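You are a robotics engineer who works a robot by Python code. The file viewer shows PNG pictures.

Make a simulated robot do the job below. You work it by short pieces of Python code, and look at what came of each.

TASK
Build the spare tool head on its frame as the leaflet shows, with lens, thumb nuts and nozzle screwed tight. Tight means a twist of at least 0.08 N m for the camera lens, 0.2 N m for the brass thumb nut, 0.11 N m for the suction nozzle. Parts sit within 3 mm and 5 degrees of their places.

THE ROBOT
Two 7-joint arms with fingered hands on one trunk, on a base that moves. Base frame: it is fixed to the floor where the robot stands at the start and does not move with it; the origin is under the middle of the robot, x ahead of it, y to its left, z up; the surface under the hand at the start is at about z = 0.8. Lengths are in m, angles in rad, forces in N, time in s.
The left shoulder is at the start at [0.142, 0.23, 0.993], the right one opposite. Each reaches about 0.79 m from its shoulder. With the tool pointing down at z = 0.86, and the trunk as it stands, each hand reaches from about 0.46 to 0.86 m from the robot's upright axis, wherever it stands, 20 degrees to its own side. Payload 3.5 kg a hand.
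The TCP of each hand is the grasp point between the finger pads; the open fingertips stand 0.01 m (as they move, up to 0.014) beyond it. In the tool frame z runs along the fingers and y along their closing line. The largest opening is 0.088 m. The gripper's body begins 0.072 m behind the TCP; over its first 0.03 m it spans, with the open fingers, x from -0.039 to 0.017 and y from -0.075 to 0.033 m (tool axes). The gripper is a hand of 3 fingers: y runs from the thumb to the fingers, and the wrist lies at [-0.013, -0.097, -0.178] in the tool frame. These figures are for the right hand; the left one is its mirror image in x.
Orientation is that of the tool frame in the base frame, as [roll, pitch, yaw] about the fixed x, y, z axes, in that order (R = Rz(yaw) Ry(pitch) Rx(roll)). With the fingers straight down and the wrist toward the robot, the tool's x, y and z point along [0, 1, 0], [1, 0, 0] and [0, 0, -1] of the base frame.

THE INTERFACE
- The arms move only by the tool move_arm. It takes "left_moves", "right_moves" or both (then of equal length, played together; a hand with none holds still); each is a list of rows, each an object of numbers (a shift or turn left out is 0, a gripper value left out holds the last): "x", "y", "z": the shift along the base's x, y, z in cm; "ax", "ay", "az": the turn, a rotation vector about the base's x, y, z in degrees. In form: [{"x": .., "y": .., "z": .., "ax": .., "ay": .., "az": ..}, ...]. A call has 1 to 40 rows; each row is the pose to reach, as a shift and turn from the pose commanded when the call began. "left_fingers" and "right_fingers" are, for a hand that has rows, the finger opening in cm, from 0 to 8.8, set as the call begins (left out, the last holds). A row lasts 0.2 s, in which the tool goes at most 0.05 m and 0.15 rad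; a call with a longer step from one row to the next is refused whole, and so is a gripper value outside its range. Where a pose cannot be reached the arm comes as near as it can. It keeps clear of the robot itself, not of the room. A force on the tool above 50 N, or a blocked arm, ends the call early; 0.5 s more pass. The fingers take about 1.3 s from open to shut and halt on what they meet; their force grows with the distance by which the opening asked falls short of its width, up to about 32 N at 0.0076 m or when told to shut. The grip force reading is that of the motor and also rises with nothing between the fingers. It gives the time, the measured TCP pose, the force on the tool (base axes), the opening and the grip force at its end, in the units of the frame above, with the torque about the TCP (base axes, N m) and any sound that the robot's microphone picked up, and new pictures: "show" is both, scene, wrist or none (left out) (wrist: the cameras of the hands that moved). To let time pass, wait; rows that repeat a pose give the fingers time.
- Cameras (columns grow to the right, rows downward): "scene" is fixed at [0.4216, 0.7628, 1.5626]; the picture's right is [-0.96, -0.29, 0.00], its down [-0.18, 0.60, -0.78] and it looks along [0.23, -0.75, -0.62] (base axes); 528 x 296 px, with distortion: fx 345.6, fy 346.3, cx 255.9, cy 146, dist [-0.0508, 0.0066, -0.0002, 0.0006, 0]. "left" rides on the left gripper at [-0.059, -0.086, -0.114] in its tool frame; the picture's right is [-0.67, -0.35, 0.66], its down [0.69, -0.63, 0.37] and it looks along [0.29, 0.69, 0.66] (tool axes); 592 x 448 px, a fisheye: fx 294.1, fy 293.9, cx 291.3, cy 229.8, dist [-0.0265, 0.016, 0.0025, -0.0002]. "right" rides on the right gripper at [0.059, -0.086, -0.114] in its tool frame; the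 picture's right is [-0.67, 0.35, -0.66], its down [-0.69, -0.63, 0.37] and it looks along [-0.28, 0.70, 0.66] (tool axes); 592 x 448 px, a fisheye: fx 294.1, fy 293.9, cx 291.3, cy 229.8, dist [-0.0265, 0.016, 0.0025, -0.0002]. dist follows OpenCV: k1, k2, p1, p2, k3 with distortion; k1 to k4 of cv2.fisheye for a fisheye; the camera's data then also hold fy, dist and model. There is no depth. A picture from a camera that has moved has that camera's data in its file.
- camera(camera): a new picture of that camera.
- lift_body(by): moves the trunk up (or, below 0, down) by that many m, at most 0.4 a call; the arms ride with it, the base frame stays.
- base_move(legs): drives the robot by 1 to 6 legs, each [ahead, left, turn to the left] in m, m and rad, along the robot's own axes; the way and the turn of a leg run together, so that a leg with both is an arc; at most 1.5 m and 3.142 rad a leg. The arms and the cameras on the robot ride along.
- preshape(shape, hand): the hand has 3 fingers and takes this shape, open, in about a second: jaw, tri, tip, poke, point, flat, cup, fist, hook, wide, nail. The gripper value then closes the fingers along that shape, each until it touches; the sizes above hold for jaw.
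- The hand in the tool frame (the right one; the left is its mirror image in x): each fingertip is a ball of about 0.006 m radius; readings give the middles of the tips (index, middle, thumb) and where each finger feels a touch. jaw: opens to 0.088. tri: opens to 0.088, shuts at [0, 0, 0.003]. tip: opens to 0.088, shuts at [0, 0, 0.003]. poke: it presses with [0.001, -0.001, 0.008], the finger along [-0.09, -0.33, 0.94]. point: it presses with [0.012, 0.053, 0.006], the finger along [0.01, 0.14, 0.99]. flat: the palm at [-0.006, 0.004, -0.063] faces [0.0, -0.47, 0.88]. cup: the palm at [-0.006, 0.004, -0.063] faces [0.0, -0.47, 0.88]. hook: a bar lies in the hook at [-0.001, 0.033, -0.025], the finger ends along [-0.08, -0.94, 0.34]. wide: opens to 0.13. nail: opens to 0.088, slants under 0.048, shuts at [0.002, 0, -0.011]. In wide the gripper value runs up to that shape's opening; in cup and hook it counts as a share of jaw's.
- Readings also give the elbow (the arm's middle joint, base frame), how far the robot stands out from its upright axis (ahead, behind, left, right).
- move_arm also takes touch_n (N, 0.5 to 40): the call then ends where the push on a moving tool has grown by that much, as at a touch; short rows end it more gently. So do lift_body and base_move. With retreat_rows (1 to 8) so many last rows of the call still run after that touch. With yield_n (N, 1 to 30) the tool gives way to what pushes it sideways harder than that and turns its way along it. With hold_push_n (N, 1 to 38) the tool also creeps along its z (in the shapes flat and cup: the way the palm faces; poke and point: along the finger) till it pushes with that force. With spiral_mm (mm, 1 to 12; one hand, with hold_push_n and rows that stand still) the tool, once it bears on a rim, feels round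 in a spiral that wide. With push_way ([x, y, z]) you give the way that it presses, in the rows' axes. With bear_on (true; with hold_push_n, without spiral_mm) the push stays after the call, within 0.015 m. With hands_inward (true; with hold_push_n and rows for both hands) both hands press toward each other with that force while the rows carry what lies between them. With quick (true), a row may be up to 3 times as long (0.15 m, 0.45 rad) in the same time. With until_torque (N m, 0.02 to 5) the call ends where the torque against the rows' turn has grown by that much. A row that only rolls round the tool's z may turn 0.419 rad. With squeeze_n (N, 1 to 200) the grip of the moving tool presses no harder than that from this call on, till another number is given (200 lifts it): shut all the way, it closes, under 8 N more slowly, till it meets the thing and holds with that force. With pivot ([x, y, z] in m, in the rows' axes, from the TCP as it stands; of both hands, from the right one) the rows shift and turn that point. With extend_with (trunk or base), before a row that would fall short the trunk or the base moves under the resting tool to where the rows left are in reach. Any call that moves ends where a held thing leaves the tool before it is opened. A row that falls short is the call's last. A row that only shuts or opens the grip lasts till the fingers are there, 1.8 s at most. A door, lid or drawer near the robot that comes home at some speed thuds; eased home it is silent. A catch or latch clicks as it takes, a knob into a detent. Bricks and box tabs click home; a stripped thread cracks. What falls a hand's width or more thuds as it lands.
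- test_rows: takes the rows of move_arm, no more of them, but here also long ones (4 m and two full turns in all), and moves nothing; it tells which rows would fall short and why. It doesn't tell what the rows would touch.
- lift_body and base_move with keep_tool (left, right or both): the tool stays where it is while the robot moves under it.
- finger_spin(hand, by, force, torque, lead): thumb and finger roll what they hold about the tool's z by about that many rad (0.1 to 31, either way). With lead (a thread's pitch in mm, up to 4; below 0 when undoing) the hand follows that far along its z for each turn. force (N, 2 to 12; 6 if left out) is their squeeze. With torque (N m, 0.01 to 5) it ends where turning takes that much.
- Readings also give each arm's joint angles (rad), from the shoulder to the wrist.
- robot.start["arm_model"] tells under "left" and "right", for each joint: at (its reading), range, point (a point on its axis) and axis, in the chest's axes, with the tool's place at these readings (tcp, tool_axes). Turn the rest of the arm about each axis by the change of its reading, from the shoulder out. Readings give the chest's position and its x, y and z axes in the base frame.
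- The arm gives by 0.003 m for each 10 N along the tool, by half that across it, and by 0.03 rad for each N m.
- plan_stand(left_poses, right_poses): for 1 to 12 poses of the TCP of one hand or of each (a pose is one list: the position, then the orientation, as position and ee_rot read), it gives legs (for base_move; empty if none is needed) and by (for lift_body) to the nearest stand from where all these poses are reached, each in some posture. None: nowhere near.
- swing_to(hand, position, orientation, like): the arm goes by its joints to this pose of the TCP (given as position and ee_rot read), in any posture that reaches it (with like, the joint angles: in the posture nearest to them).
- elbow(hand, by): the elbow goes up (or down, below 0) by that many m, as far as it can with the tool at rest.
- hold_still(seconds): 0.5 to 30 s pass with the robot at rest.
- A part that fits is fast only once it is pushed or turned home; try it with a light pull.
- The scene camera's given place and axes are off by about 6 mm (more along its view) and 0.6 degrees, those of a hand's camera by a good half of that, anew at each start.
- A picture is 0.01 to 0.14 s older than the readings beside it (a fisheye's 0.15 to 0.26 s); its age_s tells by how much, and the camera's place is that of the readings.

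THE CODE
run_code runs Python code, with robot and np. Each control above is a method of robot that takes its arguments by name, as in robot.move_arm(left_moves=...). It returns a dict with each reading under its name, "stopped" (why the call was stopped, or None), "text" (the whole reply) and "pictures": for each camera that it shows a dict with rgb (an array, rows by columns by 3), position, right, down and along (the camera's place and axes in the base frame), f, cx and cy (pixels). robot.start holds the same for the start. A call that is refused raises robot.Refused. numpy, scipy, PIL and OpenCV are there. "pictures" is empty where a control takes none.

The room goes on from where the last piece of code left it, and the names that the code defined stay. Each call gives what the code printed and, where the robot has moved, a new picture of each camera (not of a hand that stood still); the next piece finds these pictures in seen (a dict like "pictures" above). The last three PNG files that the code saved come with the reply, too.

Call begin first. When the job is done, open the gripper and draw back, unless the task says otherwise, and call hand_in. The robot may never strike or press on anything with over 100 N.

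Request:
begin()

```text
The code runs in /workdir/runs/start0.
t: 0.0
left_position: [0.5135, 0.1252, 1.1202]
left_ee_rot: [-3.141, 0.001, 1.572]
left_ft_force: [-0.6, 0.2, 0.2]
left_moment: [0.0, -0.02, 0.04]
left_gripper_width: 0.0877
left_grasp_force: 0.0
left_shape: jaw
left_fingertips: [[-0.0058, 0.0491, 0.0018], [0.0093, 0.0506, 0.0036], [0.0001, -0.0494, 0.0005]]
left_joint angles: [2.539, 1.185, -1.21, 1.756, 2.45, -2.192, 1.918]
left_elbow: [0.3328, 0.3831, 1.1724]
right_position: [0.5026, -0.283, 1.1667]
right_ee_rot: [-3.139, -0.001, 1.569]
right_ft_force: [0.6, 0.7, -0.5]
right_moment: [-0.01, -0.03, 0.02]
right_gripper_width: 0.0875
right_grasp_force: 0.1
right_shape: jaw
right_fingertips: [[0.0046, 0.0491, 0.0022], [-0.0093, 0.0502, 0.0029], [-0.0003, -0.0501, 0.0008]]
right_joint angles: [2.562, 1.51, -1.182, 1.637, 2.583, -2.334, 1.592]
right_elbow: [0.2709, -0.4551, 1.1473]
trunk travel left (down, up): [-0.075, 0.38]
robot x, y, heading: [-0.0001, -0.0026, 0.0]
stands out: [0.578, 0.244, 0.449, 0.524]
chest position: [0.0855, 0.0001, 0.9776]
chest axes: [[0.9281, 0.0002, -0.3723], [0.0, 1.0, 0.0005], [0.3723, -0.0005, 0.9281]]
at 0 s; pictures: scene, right, left
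```

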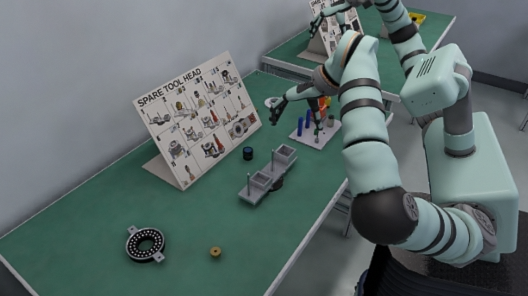

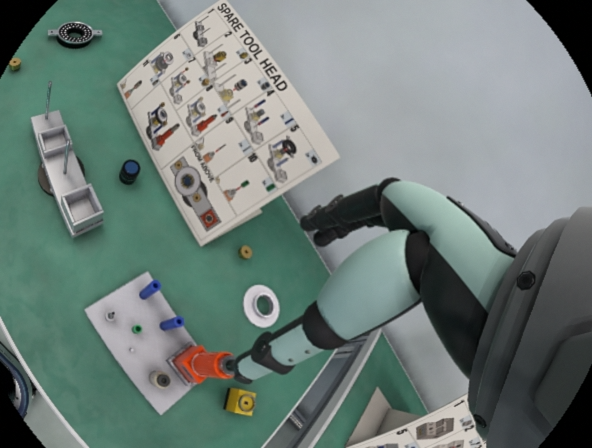

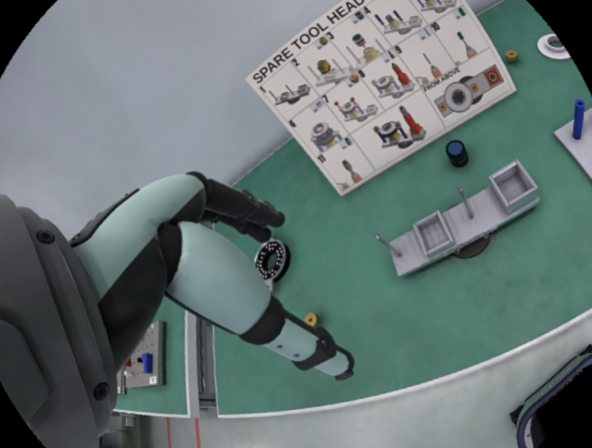

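```python
import cv2, os, json
from PIL import Image
print(robot.start.keys())
for k,v in robot.start['pictures'].items():
    print(k, {a:(b if a!='rgb' else b.shape) for a,b in v.items()})
print(robot.start['arm_model'])
print(os.getcwd(), os.listdir('.'))
def up(img,name,box=None,s=3):
    if box: img=img[box[1]:box[3],box[0]:box[2]]
    Image.fromarray(cv2.resize(np.ascontiguousarray(img),None,fx=s,fy=s,interpolation=cv2.INTER_CUBIC)).save(name)
P=robot.start['pictures']
up(P['scene']['rgb'],'a.png',(100,30,380,290),4)
up(P['right']['rgb'],'b.png',None,2)
up(P['left']['rgb'],'c.png',(230,0,592,300),3)
```

```text
dict_keys(['stopped', 'text', 't', 'left_position', 'left_ee_rot', 'left_ft_force', 'left_moment', 'left_gripper_width', 'left_grasp_force', 'left_shape', 'left_fingertips', 'left_joint angles', 'left_elbow', 'right_position', 'right_ee_rot', 'right_ft_force', 'right_moment', 'right_gripper_width', 'right_grasp_force', 'right_shape', 'right_fingertips', 'right_joint angles', 'right_elbow', 'trunk travel left (down, up)', 'robot x, y, heading', 'stands out', 'chest position', 'chest axes', 'pictures', 'arm_model'])
scene {'position': array([0.4216, 0.7628, 1.5626]), 'right': array([-0.9567, -0.2912,  0.    ]), 'down': array([-0.1818,  0.5972, -0.7813]), 'along': array([ 0.2275, -0.7474, -0.6242]), 'f': 345.6, 'cx': 255.9, 'cy': 146.0, 'fy': 346.3, 'dist': array([-0.0508,  0.0066, -0.0002,  0.0006,  0.    ]), 'model': 'radial', 'age_s': 0.108, 'rgb': (296, 528, 3)}
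right {'position': array([ 0.417 , -0.2235,  1.2807]), 'right': array([ 0.348 , -0.671 ,  0.6547]), 'down': array([-0.6303, -0.6843, -0.3664]), 'along': array([ 0.6939, -0.2851, -0.6612]), 'f': 294.1, 'cx': 291.3, 'cy': 229.8, 'fy': 293.9, 'dist': array([-0.0265,  0.016 ,  0.0025, -0.0002]), 'model': 'fisheye', 'age_s': 0.185, 'rgb': (448, 592, 3)}
left {'position': array([0.4291, 0.067 , 1.2341]), 'right': array([-0.3488, -0.6709, -0.6545]), 'down': array([-0.6305,  0.6846, -0.3658]), 'along': array([ 0.6934,  0.285 , -0.6617]), 'f': 294.1, 'cx': 291.3, 'cy': 229.8, 'fy': 293.9, 'dist': array([-0.0265,  0.016 ,  0.0025, -0.0002]), 'model': 'fisheye', 'age_s': 0.191, 'rgb': (448, 592, 3)}
{'left': {'at': [2.53893, 1.1856, -1.20934, 1.75615, 2.45027, -2.19161, 1.91812], 'range': [[-1.15192, 2.96706], [-0.40143, 2.56563], [-2.56563, 2.56563], [0.03491, 2.51327], [-2.86234, 2.86234], [-2.86234, 2.86234], [-3.00197, 3.00197]], 'point': [[0.0353, 0.1735, -0.0001], [0.0464, 0.2302, 0.0346], [0.0786, 0.2831, 0.1004], [0.1569, 0.3835, 0.2709], [0.172, 0.314, 0.3352], [0.1815, 0.14, 0.4214], [0.2287, 0.14, 0.3931]], 'axis': [[0.0012, -0.9555, -0.2951], [-0.8263, -0.1671, 0.5378], [-0.3555, -0.5859, -0.7283], [0.9274, -0.1241, -0.3529], [-0.0488, 0.8951, -0.4432], [-0.8479, 0.2941, -0.4412], [-0.8576, 0.0, 0.5144]], 'slides': [False, False, False, False, False, False, False], 'tcp': [0.3381, 0.1272, 0.2929], 'tool_axes': [[-0.0004, 1.0, -0.0007], [0.9269, 0.0006, 0.3754], [0.3753, -0.0005, -0.9269]]}, 'right': {'at': [2.56162, 1.50954, -1.18141, 1.63677, 2.58309, -2.3342, 1.59174], 'range': [[-1.15192, 2.96706], [-0.40143, 2.56563], [-2.56563, 2.56563], [0.03491, 2.51327], [-2.86234, 2.86234], [-2.86234, 2.86234], [-3.00197, 3.00197]], 'point': [[0.0352, -0.1725, 0.0001], [0.046,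 -0.2291, 0.0351], [0.0632, -0.3019, 0.0857], [0.1079, -0.4549, 0.2267], [0.1265, -0.4184, 0.3134], [0.1538, -0.294, 0.4603], [0.2009, -0.294, 0.432]], 'axis': [[-0.0015, -0.9552, 0.296], [0.8389, -0.1623, -0.5196], [0.1909, -0.8061, 0.5601], [-0.9696, -0.0659, 0.2357], [0.1402, 0.6399, 0.7556], [0.8742, 0.017, 0.4854], [0.8577, 0.0001, -0.5142]], 'slides': [False, False, False, False, False, False, False], 'tcp': [0.3103, -0.2813, 0.3319], 'tool_axes': [[0.0006, 1.0, 0.0011], [0.9268, -0.001, 0.3755], [0.3755, 0.0008, -0.9268]]}}
/workdir/runs/start0 ['now.json', '.link', '.new', '.mark', '.shown', 'printed.txt', 'pics']
at 0 s; pictures: a.png, b.png, c.png
```

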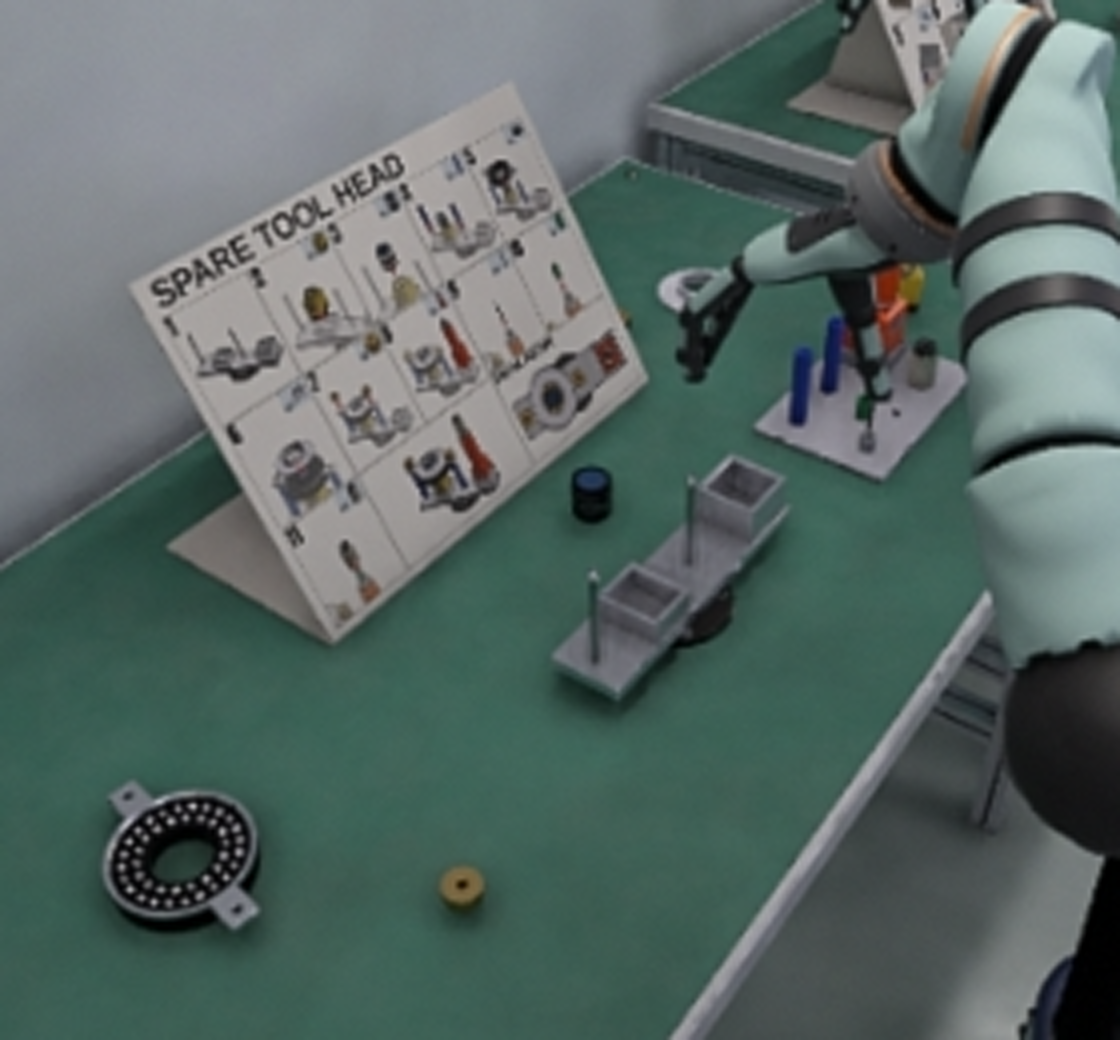

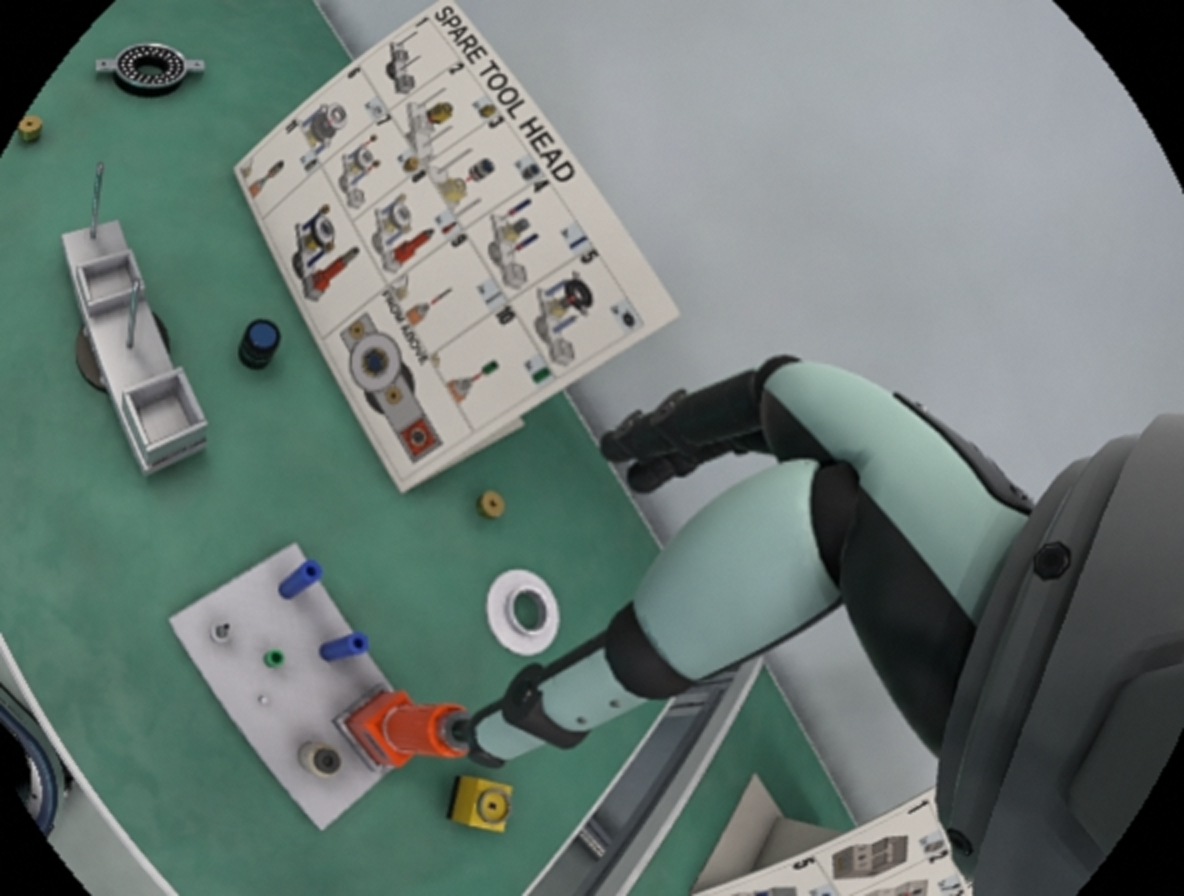

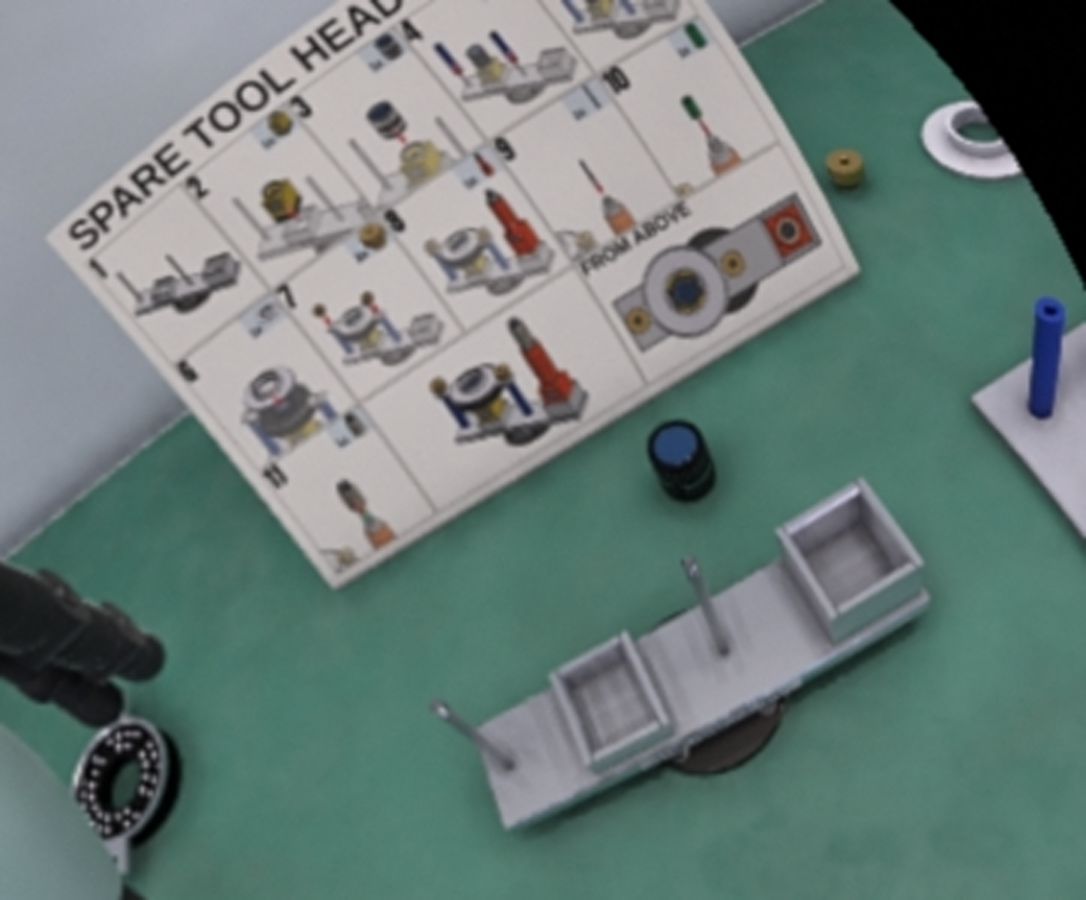

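```python
src = r'''
import cv2, numpy as np
from PIL import Image, ImageDraw
from scipy.spatial.transform import Rotation as Rot
def up(img,name,box=None,s=3):
    if box: img=img[box[1]:box[3],box[0]:box[2]]
    Image.fromarray(cv2.resize(np.ascontiguousarray(img),None,fx=s,fy=s,interpolation=cv2.INTER_CUBIC)).save(name)
def camR(p):
    R=np.array([p['right'],p['down'],p['along']],float)
    U,_,V=np.linalg.svd(R); return U@V
def proj(p,X):
    X=np.asarray(X,float); sh=X.shape[:-1]; X=X.reshape(-1,3)
    c=(X-p['position'])@camR(p).T
    d=p['dist']
    if p['model']=='fisheye':
        r=np.hypot(c[:,0],c[:,1])+1e-12; th=np.arctan2(r,c[:,2])
        td=th*(1+d[0]*th**2+d[1]*th**4+d[2]*th**6+d[3]*th**8)
        x=c[:,0]/r*td; y=c[:,1]/r*td
    else:
        a=c[:,0]/c[:,2]; b=c[:,1]/c[:,2]; r2=a*a+b*b
        k=1+d[0]*r2+d[1]*r2**2+d[4]*r2**3
        x=a*k+2*d[2]*a*b+d[3]*(r2+2*a*a); y=b*k+d[2]*(r2+2*b*b)+2*d[3]*a*b
        bad=c[:,2]<=0; x[bad]=99
    return np.stack([p['f']*x+p['cx'],p['fy']*y+p['cy']],-1).reshape(*sh,2)
def ray(p,uv):
    x=(uv[0]-p['cx'])/p['f']; y=(uv[1]-p['cy'])/p['fy']; d=p['dist']
    if p['model']=='fisheye':
        td=np.hypot(x,y)+1e-12; th=td
        for _ in range(20): th=td/(1+d[0]*th**2+d[1]*th**4+d[2]*th**6+d[3]*th**8)
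        c=np.array([x/td*np.sin(th),y/td*np.sin(th),np.cos(th)])
    else:
        a,b=x,y
        for _ in range(20):
            r2=a*a+b*b; k=1+d[0]*r2+d[1]*r2**2+d[4]*r2**3
            a=(x-2*d[2]*a*b-d[3]*(r2+2*a*a))/k; b=(y-d[2]*(r2+2*b*b)-2*d[3]*a*b)/k
        c=np.array([a,b,1.]); c/=np.linalg.norm(c)
    return camR(p).T@c
def onz(p,uv,z):
    d=ray(p,uv); o=np.asarray(p['position']); return o+d*(z-o[2])/d[2]
def tri(obs):
    A=np.zeros((3,3)); b=np.zeros(3)
    for p,uv in obs:
        d=ray(p,uv); M=np.eye(3)-np.outer(d,d); A+=M; b+=M@p['position']
    X=np.linalg.solve(A,b)
    return X,[np.round(proj(p,X)-uv,1).tolist() for p,uv in obs]
def warp(p,X,interp=cv2.INTER_CUBIC):
    uv=proj(p,X).astype(np.float32)
    return cv2.remap(np.ascontiguousarray(p['rgb']),uv[...,0],uv[...,1],interp)
def ortho(p,c,half,z,n=900,name=None,step=None,gain=1.0):
    # x up, y left
    if np.isscalar(half): half=(half,half)
    s=2*max(half)/n
    nx=int(round(2*half[0]/s)); ny=int(round(2*half[1]/s))
    xs=c[0]+half[0]-(np.arange(nx)+.5)*s; ys=c[1]+half[1]-(np.arange(ny)+.5)*s
    X=np.stack([*np.meshgrid(xs,ys,indexing='ij'),np.full((nx,ny),z)],-1)
    im=warp(p,X)
    if gain!=1: im=(255*(im/255.)**(1/gain)).astype(np.uint8)
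    I=Image.fromarray(im)
    if step:
        D=ImageDraw.Draw(I,'RGBA')
        for x in np.arange(np.ceil((c[0]-half[0])/step),np.floor((c[0]+half[0])/step)+1)*step:
            v=(c[0]+half[0]-x)/s; D.line([0,v,ny,v],fill=(255,255,0,70)); D.text((2,v),'%.3f'%x,fill=(255,0,0,255))
        for y in np.arange(np.ceil((c[1]-half[1])/step),np.floor((c[1]+half[1])/step)+1)*step:
            u=(c[1]+half[1]-y)/s; D.line([u,0,u,nx],fill=(255,255,0,70)); D.text((u+2,2),'%.3f'%y,fill=(255,0,0,255))
    if name: I.save(name)
    return np.array(I)
def vcam(p,target,half,n=800,upv=(0,0,1)):
    o=np.asarray(p['position']); a=np.asarray(target)-o; dist=np.linalg.norm(a); a=a/dist
    r=np.cross(a,upv); r/=np.linalg.norm(r); dn=np.cross(a,r)
    f=n/2/(half/dist)
    u,v=np.meshgrid(np.arange(n)-n/2,np.arange(n)-n/2)
    X=o+a+u[...,None]/f*r+v[...,None]/f*dn
    return dict(position=o,right=r,down=dn,along=a,f=f,fy=f,cx=n/2,cy=n/2,dist=np.zeros(5),model='radial',rgb=warp(p,X))
def look(p,target,half,name=None,n=800,upv=(0,0,1),gain=1.0,marks=()):
    v=vcam(p,target,half,n,upv); im=v['rgb']
    if gain!=1: im=(255*(im/255.)**(1/gain)).astype(np.uint8)
    I=Image.fromarray(im); D=ImageDraw.Draw(I)
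    for m in marks:
        u=proj(v,m); D.line([u[0]-5,u[1],u[0]+5,u[1]],fill=(255,0,255)); D.line([u[0],u[1]-5,u[0],u[1]+5],fill=(255,0,255))
    if name: I.save(name)
    v['shown']=np.array(I)
    return v
'''
open('/workdir/h1.py','w').write(src); exec(src)
ortho(P['scene'],(0.65,0),(0.35,0.6),0.8,1200,'a.png',0.05)
ortho(P['right'],(0.65,0),(0.35,0.6),0.8,1200,'b.png',0.05)
ortho(P['left'],(0.65,0),(0.35,0.6),0.8,1200,'c.png',0.05)
# leaflet corners
print(tri([(P['scene'],(100+333/4,30+643/4)),(P['left'],(230+335/3,588/3)),(P['right'],(235/2,170/2))]))
print(tri([(P['scene'],(100+648/4,30+380/4)),(P['left'],(230+860/3,268/3)),(P['right'],(402/2,491/2))]))
print(tri([(P['scene'],(100+130/4,30+288/4)),(P['left'],(230+47/3,237/3))]))
print(tri([(P['scene'],(100+511/4,30+82/4)),(P['right'],(680/2,314/2))]))
```

```text
(array([0.85123232, 0.1193126 , 0.79552737]), [[-0.2, -0.1], [0.3, -0.0], [-0.2, -0.1]])
(array([ 0.71467227, -0.28388493,  0.79880409]), [[0.3, -0.3], [-0.5, 1.0], [0.6, 0.1]])
(array([0.99296089, 0.07225601, 1.06119097]), [[-0.1, -0.6], [0.4, 0.8]])
(array([ 0.86038351, -0.3324648 ,  1.06001174]), [[0.0, 0.0], [0.0, -0.0]])
at 0 s; pictures: a.png, b.png, c.png
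```

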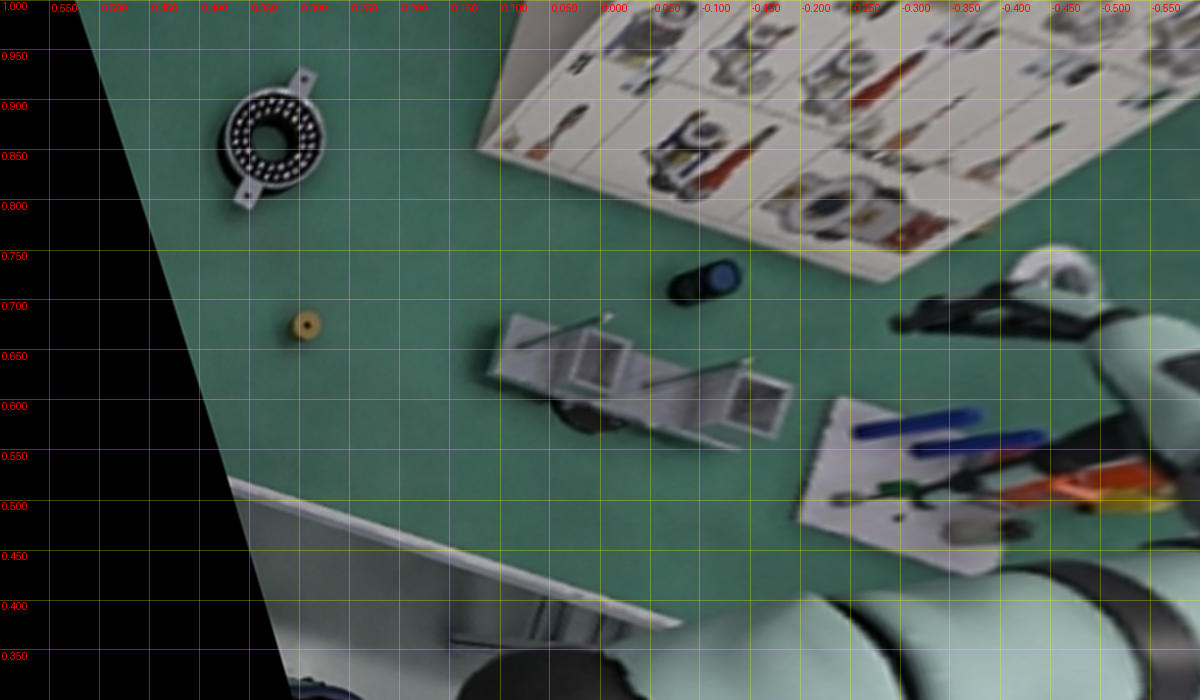

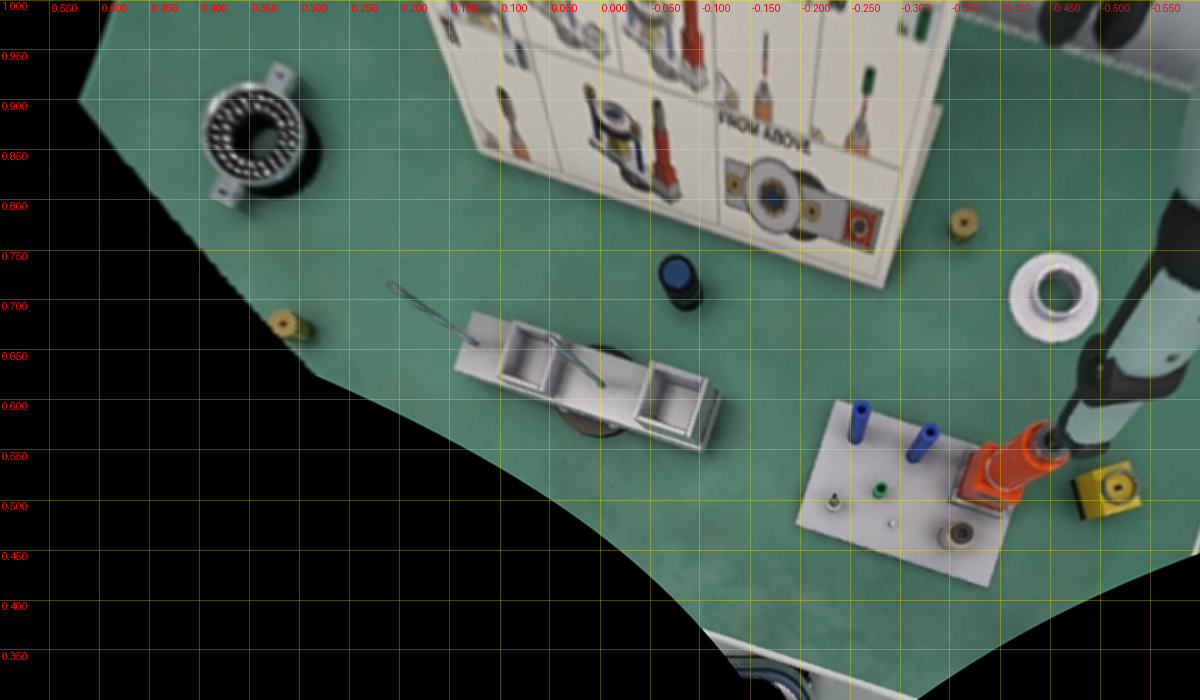

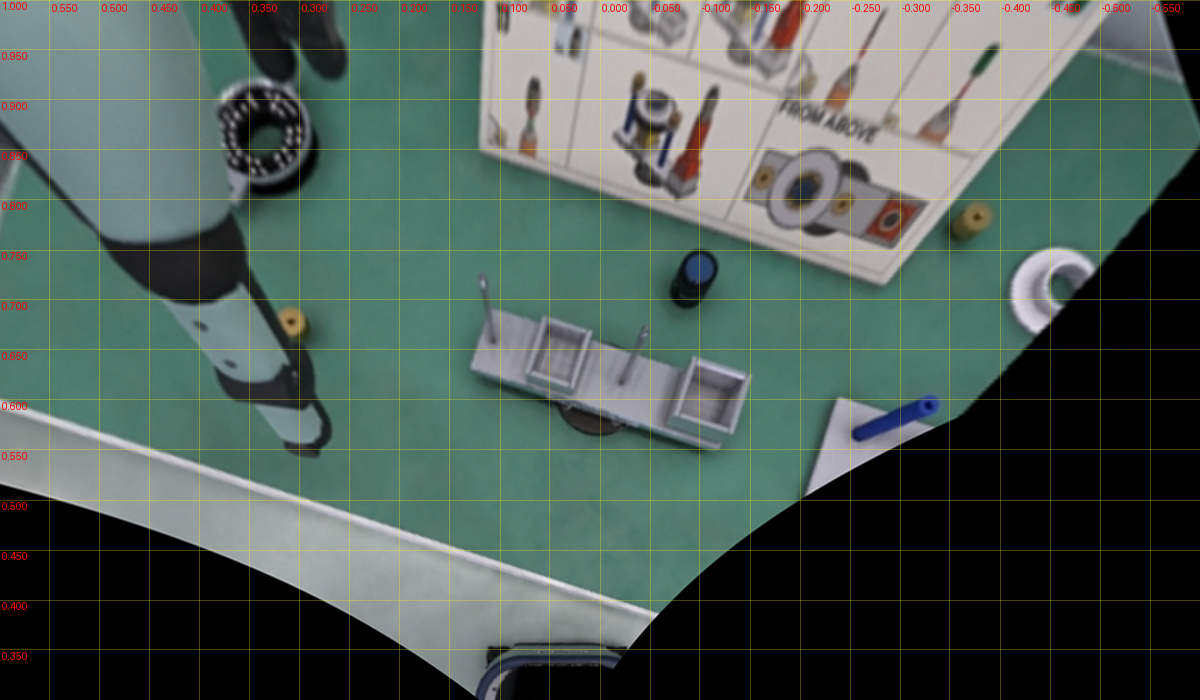

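```python
src2 = r'''
R0=np.array([[0,1,0],[1,0,0],[0,0,-1.]]).T
def Rz(d): return Rot.from_euler('z',d,degrees=True).as_matrix()
def Rdown(yaw=0): return Rz(yaw)@R0
def eul(R): return Rot.from_matrix(R).as_euler('xyz').tolist()
S={'last':robot.start}
def upd(r):
    S['last']=r; return r
def pose(h,r=None):
    r=r or S['last']
    return np.array(r[h+'_position'],float),Rot.from_euler('xyz',r[h+'_ee_rot']).as_matrix()
def yawof(h):
    R=pose(h)[1]; return np.degrees(np.arctan2(R[1,1],R[0,1]))
def row(dp,rv=(0,0,0)):
    return dict(x=float(dp[0]*100),y=float(dp[1]*100),z=float(dp[2]*100),ax=float(np.degrees(rv[0])),ay=float(np.degrees(rv[1])),az=float(np.degrees(rv[2])))
def mkrows(dp,rv=(0,0,0),step=0.03,rstep=0.12,hold=0):
    dp=np.array(dp,float); rv=np.array(rv,float)
    n=int(max(1,np.ceil(np.linalg.norm(dp)/step-1e-9),np.ceil(np.linalg.norm(rv)/rstep-1e-9)))
    return [row(dp*(i+1)/n,rv*(i+1)/n) for i in range(n)]+[row(dp,rv)]*hold
def rep(h,r=None):
    r=r or S['last']; p,R=pose(h,r)
    tilt=Rot.from_matrix(R@Rdown(np.degrees(np.arctan2(R[1,1],R[0,1]))).T).as_rotvec()
    extra=[l for l in r['text'].split('\n') if not l.startswith(('left_','right_','t:','trunk travel','robot x','stands out','chest')) and l.strip()]
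    tt=[l for l in r['text'].split('\n') if l.startswith(h) and 'touch' in l]
    print('%s t=%.1f p=%s yaw=%.1f tilt=%s F=%s M=%s w=%.4f g=%.1f stop=%s'%(h,r['t'],np.round(p,4).tolist(),np.degrees(np.arctan2(R[1,1],R[0,1])),np.round(np.degrees(tilt[:2]),1).tolist(),r[h+'_ft_force'],r[h+'_moment'],r[h+'_gripper_width'],r[h+'_grasp_force'],r['stopped']),*tt,*extra)
def mv(h,rows,w=None,quiet=False,**k):
    a={h+'_moves':rows}
    if w is not None: a[h+'_fingers']=float(w*100)
    r=upd(robot.move_arm(**a,**k))
    if not quiet: rep(h)
    return r
def rel(h,dp,rv=(0,0,0),step=0.03,rstep=0.12,hold=0,**k):
    return mv(h,mkrows(dp,rv,step,rstep,hold),**k)
def delta(h,p,R=None):
    p0,Rc=pose(h)
    dp=np.zeros(3) if p is None else np.array(p)-p0
    rv=np.zeros(3) if R is None else Rot.from_matrix(R@Rc.T).as_rotvec()
    return dp,rv
def goto(h,p,R=None,**k):
    return rel(h,*delta(h,p,R),**k)
def test(h,p,R=None):
    r=robot.test_rows(**{h+'_moves':mkrows(*delta(h,p,R),step=0.04,rstep=0.14)})
    return r['text']
PIC={}
def snap(c,key=None,wait=True):
    if wait: upd(robot.hold_still(seconds=0.5))
    r=robot.camera(camera=c); p=r['pictures'][c]
    if c!='scene': p['tcp'],p['R']=pose(c)
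    if key: PIC[key]=p
    return p
'''
open('/workdir/h2.py','w').write(src2); exec(src2)
L0=np.array([0.851,0.119,0.797]); er=np.array([0.715,-0.284,0.798])-L0; LW=np.linalg.norm(er); er/=LW
eu=np.array([0.9935,0.0715,1.0605])-L0; LH=np.linalg.norm(eu); eu/=LH; ln=np.cross(er,eu)
print(LW,LH,ln)
def leaf(p,u0,u1,v0,v1,name=None,s=0.0002):
    us=np.arange(u0,u1,s); vs=np.arange(v1,v0,-s)
    X=L0+us[None,:,None]*er+vs[:,None,None]*eu
    im=warp(p,X)
    if name: Image.fromarray(im).save(name)
    return im
for u,v in [(0.08,0.21),(0.2,0.21),(0.33,0.21)]:
    cam=L0+u*er+v*eu+0.2*ln
    tcp=cam-Rdown(0)@np.array([-0.059,-0.086,-0.114])
    print(tcp,(tcp+[0.02,0,0]-L0)@ln, test('left',tcp,Rdown(0)))
```

```text
0.4253304597604079 0.3033063632698793 [-0.82277929  0.27889135  0.49523107]
[0.84552665 0.12509085 0.9646736 ] 0.07278363461255528 left hand would fall short: row 9, 10 (row 9: the arm is stretched; short by 0.018 m and 0.0 rad; no clear posture reaches the last pose from here; it does with the base 0.1 m ahead and 0.0 to the left; it does with the tool turned by [0.0, -0.524, 0.0] rad about the base axes; with extend_with the robot looks for a place from which the rows are in reach)
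left fingertips at the last pose, as now bent (base frame): [[0.893, 0.122, 0.965], [0.894, 0.136, 0.964], [0.794, 0.127, 0.966]]
[0.80715649 0.01139102 0.96495574] 0.07278363461255524 left hand would fall short: row 8, 9 (row 8: the arm is stretched; short by 0.003 m and 0.0 rad; no clear posture reaches the last pose from here; it does with the base 0.1 m ahead and 0.0 to the left; it does with the tool turned by [0.0, -0.524, 0.0] rad about the base axes; with extend_with the robot looks for a place from which the rows are in reach)
left fingertips at the last pose, as now bent (base frame): [[0.855, 0.008, 0.965], [0.856, 0.022, 0.964], [0.756, 0.013, 0.966]]
[ 0.76558881 -0.1117838   0.96526138] 0.07278363461255527 left hand would fall short: row 9, 10 (row 9: the arm would meet the robot's body; short by 0.031 m and 0.0 rad; no clear posture reaches the last pose from here; it does with the base 0.071 m ahead and -0.071 to the left; with extend_with the robot looks for a place from which the rows are in reach)
left fingertips at the last pose, as now bent (base frame): [[0.813, -0.115, 0.966], [0.814, -0.101, 0.965], [0.714, -0.11, 0.967]]
at 0 s; pictures: scene
```

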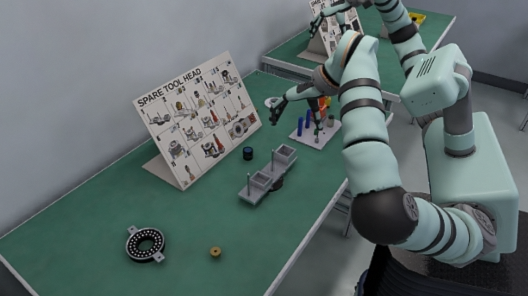

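```python
r=goto('left',[0.79,0.11,0.99],Rdown(-5),step=0.035)
print(r['text'])
p=snap('left','lf1')
leaf(p,0,0.26,0.0,0.30,'a.png',0.00025)
r=goto('left',[0.765,0.02,0.98],Rdown(-12),step=0.035)
p=snap('left','lf2')
leaf(p,0.12,0.425,0.0,0.30,'b.png',0.00025)
```

```text
left t=2.4 p=[0.7893, 0.1111, 0.9934] yaw=-4.9 tilt=[0.1, 0.3] F=[0.0, 0.6, 0.0] M=[-0.03, 0.04, 0.04] w=0.0877 g=0.1 stop=None left joints allow a turn about the tool's z of: [0.175, -0.175]
t: 2.4
left_position: [0.7893, 0.1111, 0.9934]
left_ee_rot: [-3.136, -0.001, 1.485]
left_ft_force: [0.0, 0.6, 0.0]
left_moment: [-0.03, 0.04, 0.04]
left_gripper_width: 0.0877
left_grasp_force: 0.1
left_shape: jaw
left_fingertips: [[-0.0058, 0.0491, 0.0018], [0.0093, 0.0506, 0.0036], [0.0001, -0.0494, 0.0005]]
left_joint angles: [2.185, 0.525, -1.04, 0.463, 1.688, -1.588, 0.796]
left_elbow: [0.4377, 0.2196, 1.0769]
right_position: [0.5014, -0.283, 1.1674]
right_ee_rot: [-3.139, -0.001, 1.571]
right_ft_force: [0.4, -0.2, -0.4]
right_moment: [-0.05, -0.02, -0.03]
right_gripper_width: 0.0876
right_grasp_force: 0.0
right_shape: jaw
right_fingertips: [[0.0046, 0.0491, 0.0022], [-0.0093, 0.0502, 0.0029], [-0.0003, -0.0501, 0.0008]]
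right_joint angles: [2.566, 1.511, -1.183, 1.639, 2.587, -2.337, 1.595]
right_elbow: [0.2701, -0.4578, 1.1514]
left joints allow a turn about the tool's z of: [0.175, -0.175]
trunk travel left (down, up): [-0.075, 0.38]
robot x, y, heading: [-0.0001, -0.0026, 0.0]
stands out: [0.855, 0.244, 0.3, 0.524]
chest position: [0.086, -0.0001, 0.9776]
chest axes: [[0.928, 0.0003, -0.3727], [0.0, 1.0, 0.0007], [0.3727, -0.0006, 0.928]]
left t=4.7 p=[0.7623, 0.0232, 0.9793] yaw=-12.0 tilt=[0.3, -0.1] F=[0.3, -0.1, -0.3] M=[-0.01, 0.03, -0.02] w=0.0877 g=0.0 stop=None left joints allow a turn about the tool's z of: [0.349, -0.524]
at 5 s; pictures: scene, left, a.png, b.png
```

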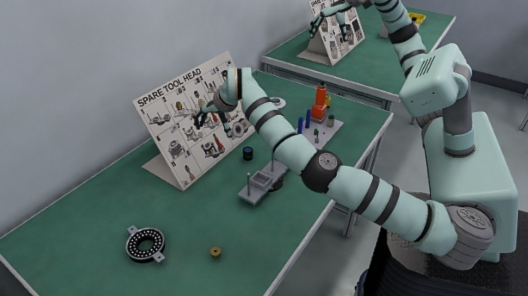

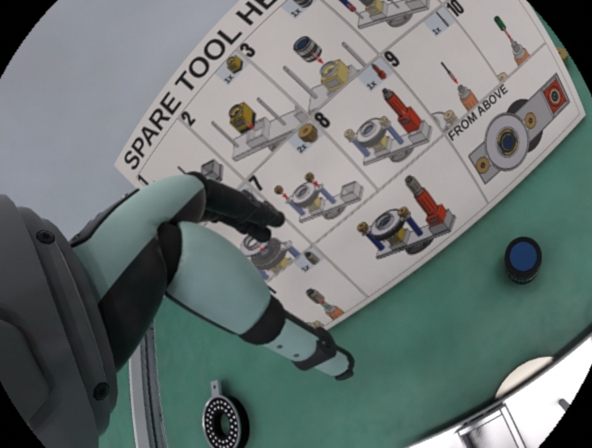

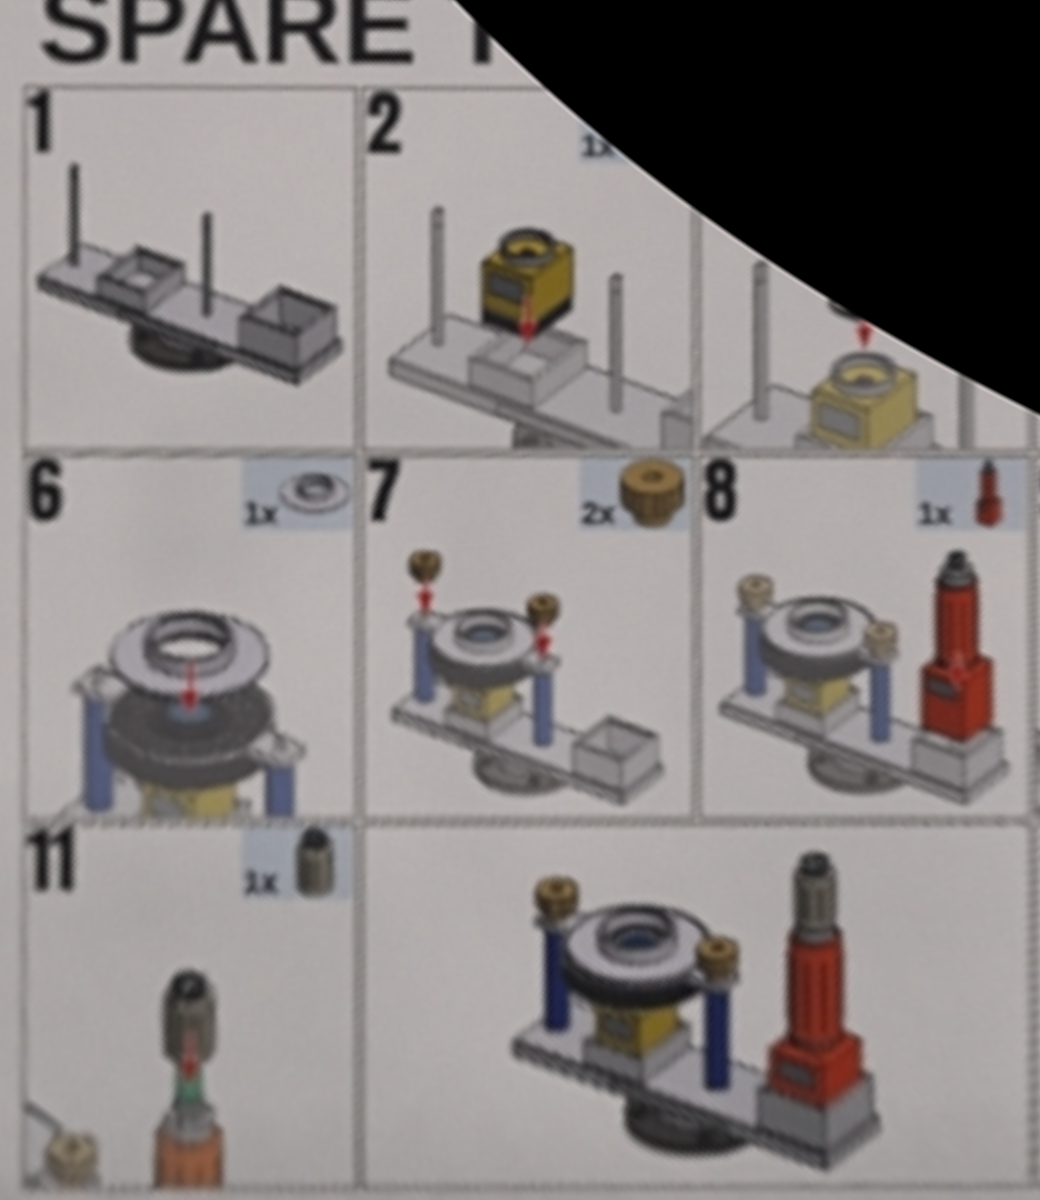

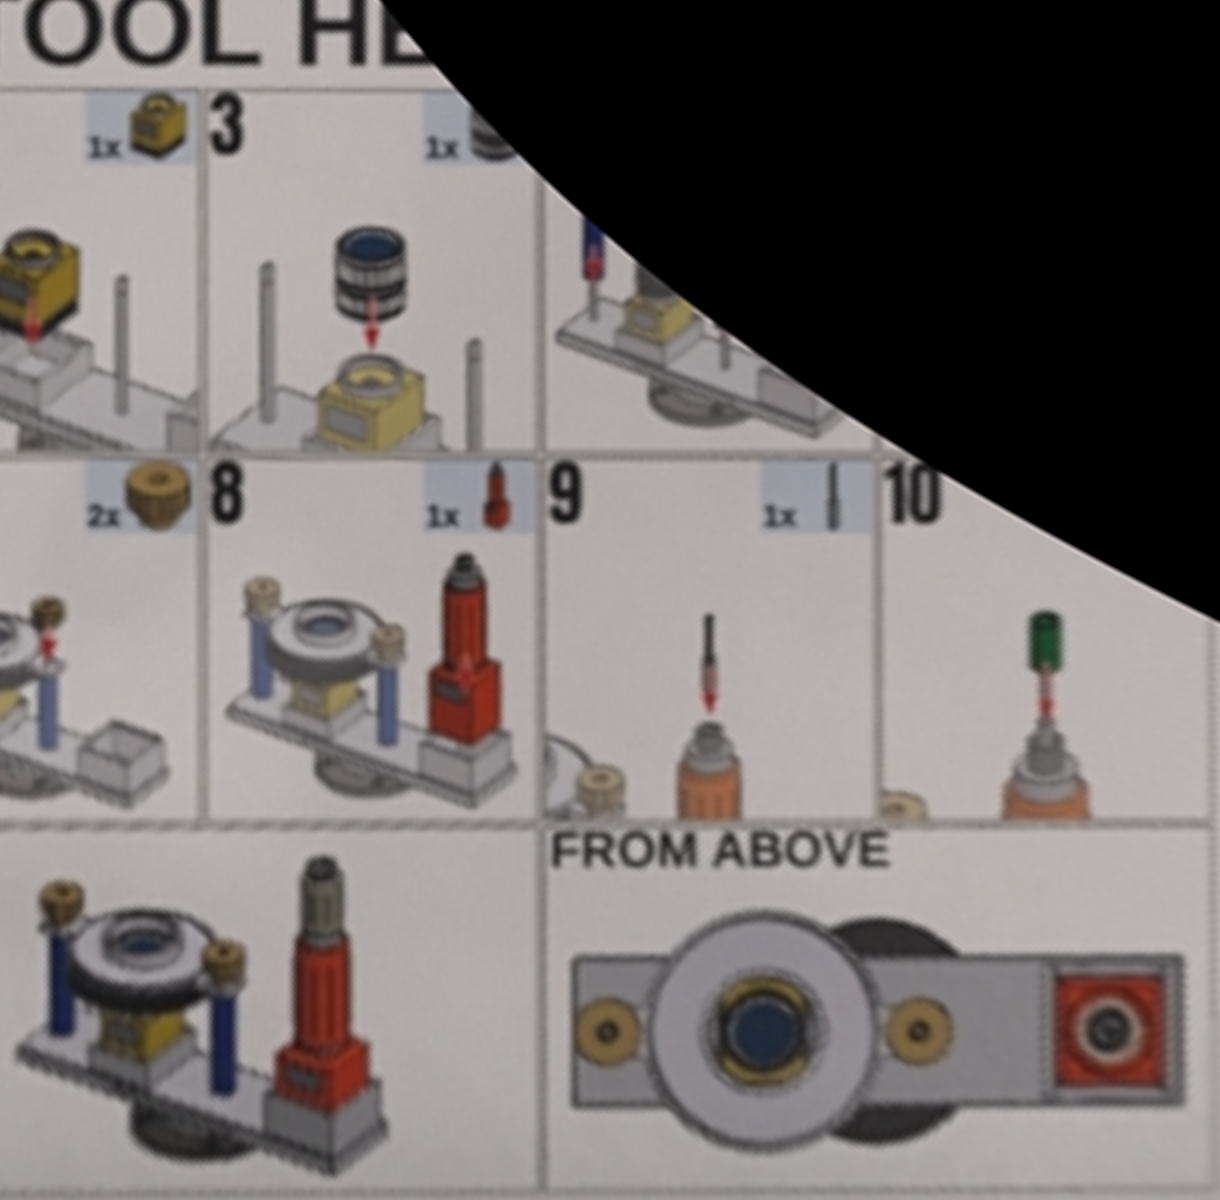

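```python
r=goto('left',[0.62,0.22,1.05],Rdown(0),step=0.04)
p=snap('left','ov1')
print(test('right',[0.70,-0.27,1.02],Rdown(-18)))
r=goto('right',[0.70,-0.27,1.02],Rdown(-18),step=0.04)
p=snap('right','lf3')
leaf(p,0.17,0.425,0.08,0.30,'a.png',0.0002)
```

```text
left t=7.8 p=[0.6205, 0.2189, 1.0488] yaw=-0.2 tilt=[-0.1, -0.3] F=[0.8, -0.1, -0.5] M=[-0.03, 0.01, 0.0] w=0.0877 g=0.1 stop=None left joints allow a turn about the tool's z of: [1.396, -1.396]
every row is in reach
right fingertips at the last pose, as now bent (base frame): [[0.747, -0.28, 1.02], [0.744, -0.293, 1.019], [0.652, -0.254, 1.021]]
right t=10.8 p=[0.6982, -0.2694, 1.0212] yaw=-18.0 tilt=[-0.0, -0.1] F=[0.2, 0.2, -0.3] M=[0.01, -0.03, -0.01] w=0.0877 g=0.0 stop=None right joints allow a turn about the tool's z of: [1.222, -1.396]
at 11 s; pictures: scene, right, left, a.png
```

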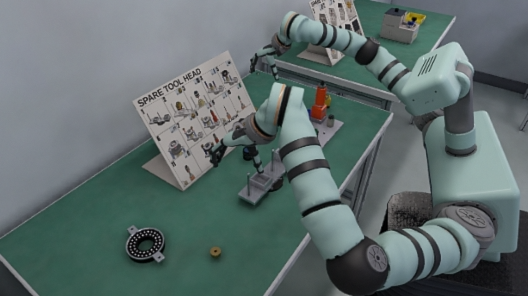

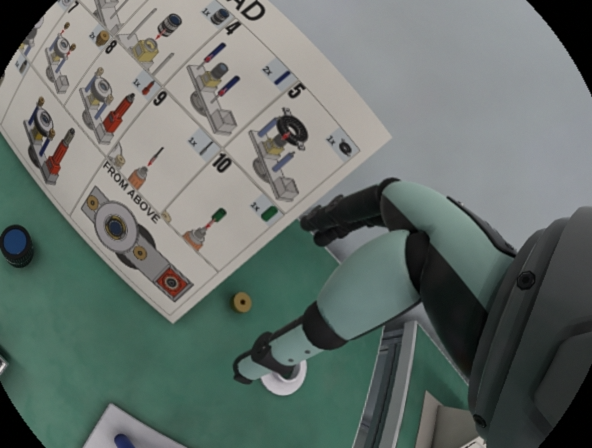

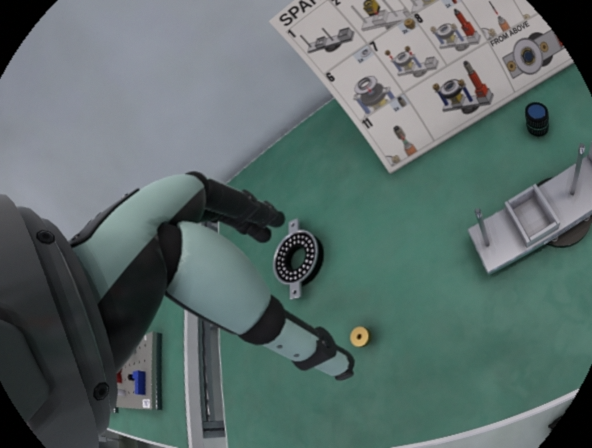

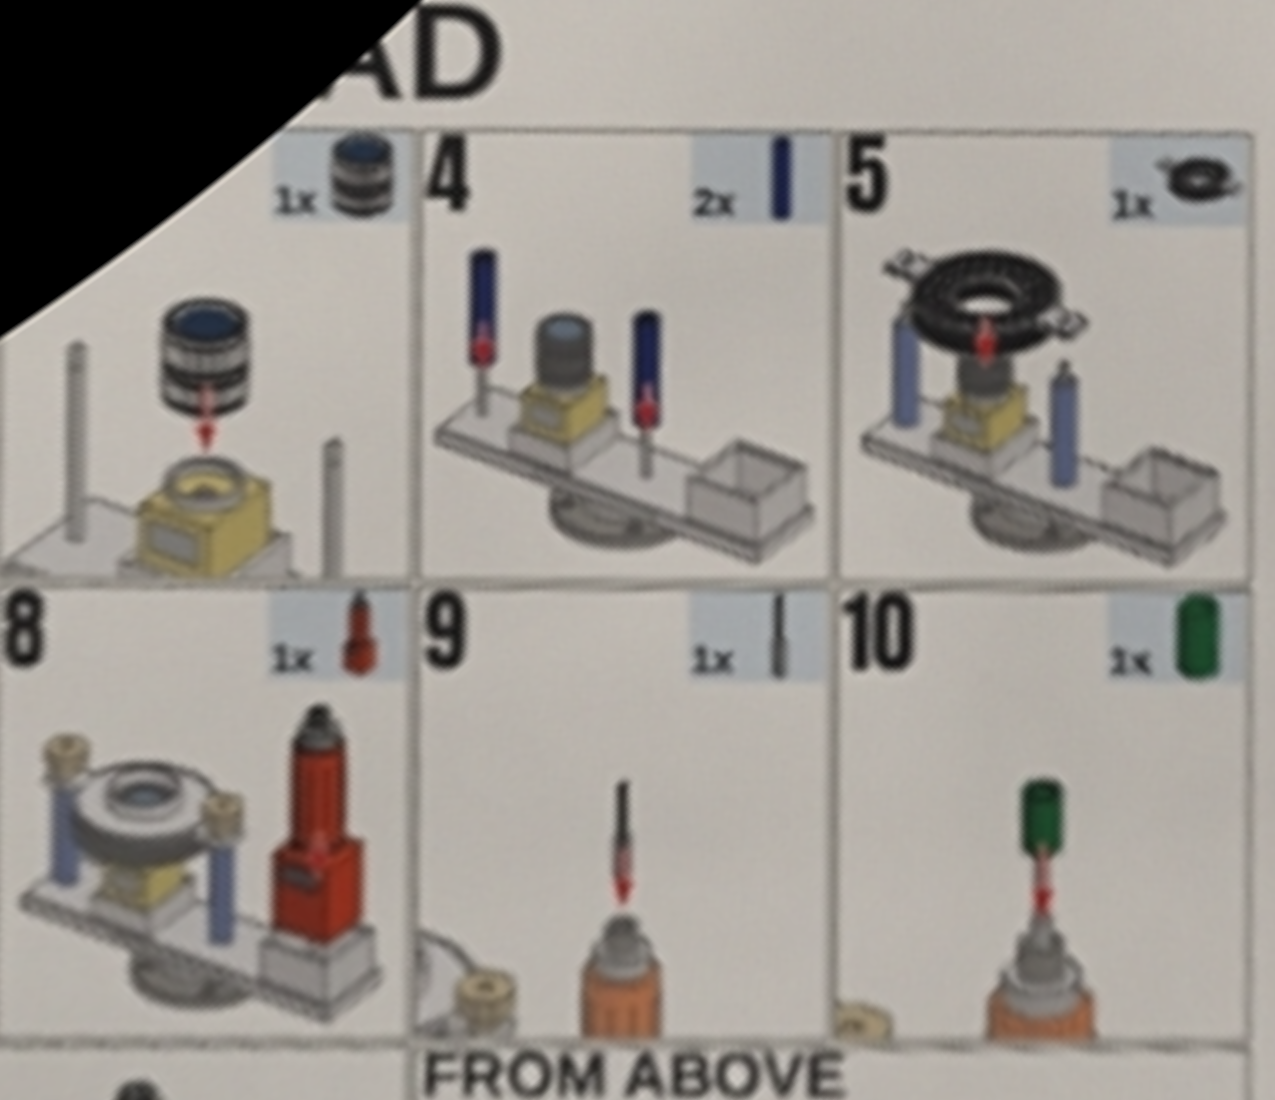

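```python
for i,(p_,y) in enumerate([([0.56,-0.38,1.0],-18),([0.50,-0.50,1.0],-45)]):
    t=test('right',p_,Rdown(y)); print(t.split('\n')[0])
    if 'every row' in t:
        goto('right',p_,Rdown(y),step=0.04)
        p=snap('right','r%d'%i)
        up(p['rgb'],'ab'[i]+'.png',None,2)
```

```text
every row is in reach
right t=12.7 p=[0.5615, -0.38, 1.0015] yaw=-17.9 tilt=[0.1, -0.1] F=[-0.1, 0.2, -0.8] M=[-0.01, 0.01, -0.01] w=0.0877 g=0.2 stop=None right joints allow a turn about the tool's z of: [1.047, -1.396]
every row is in reach
right t=14.5 p=[0.5036, -0.5018, 1.0001] yaw=-44.8 tilt=[-0.2, 0.2] F=[-0.5, 0.3, 0.5] M=[0.02, 0.01, -0.01] w=0.0877 g=0.1 stop=None right joints allow a turn about the tool's z of: [0.698, -1.571]
at 15 s; pictures: scene, right, a.png, b.png
```

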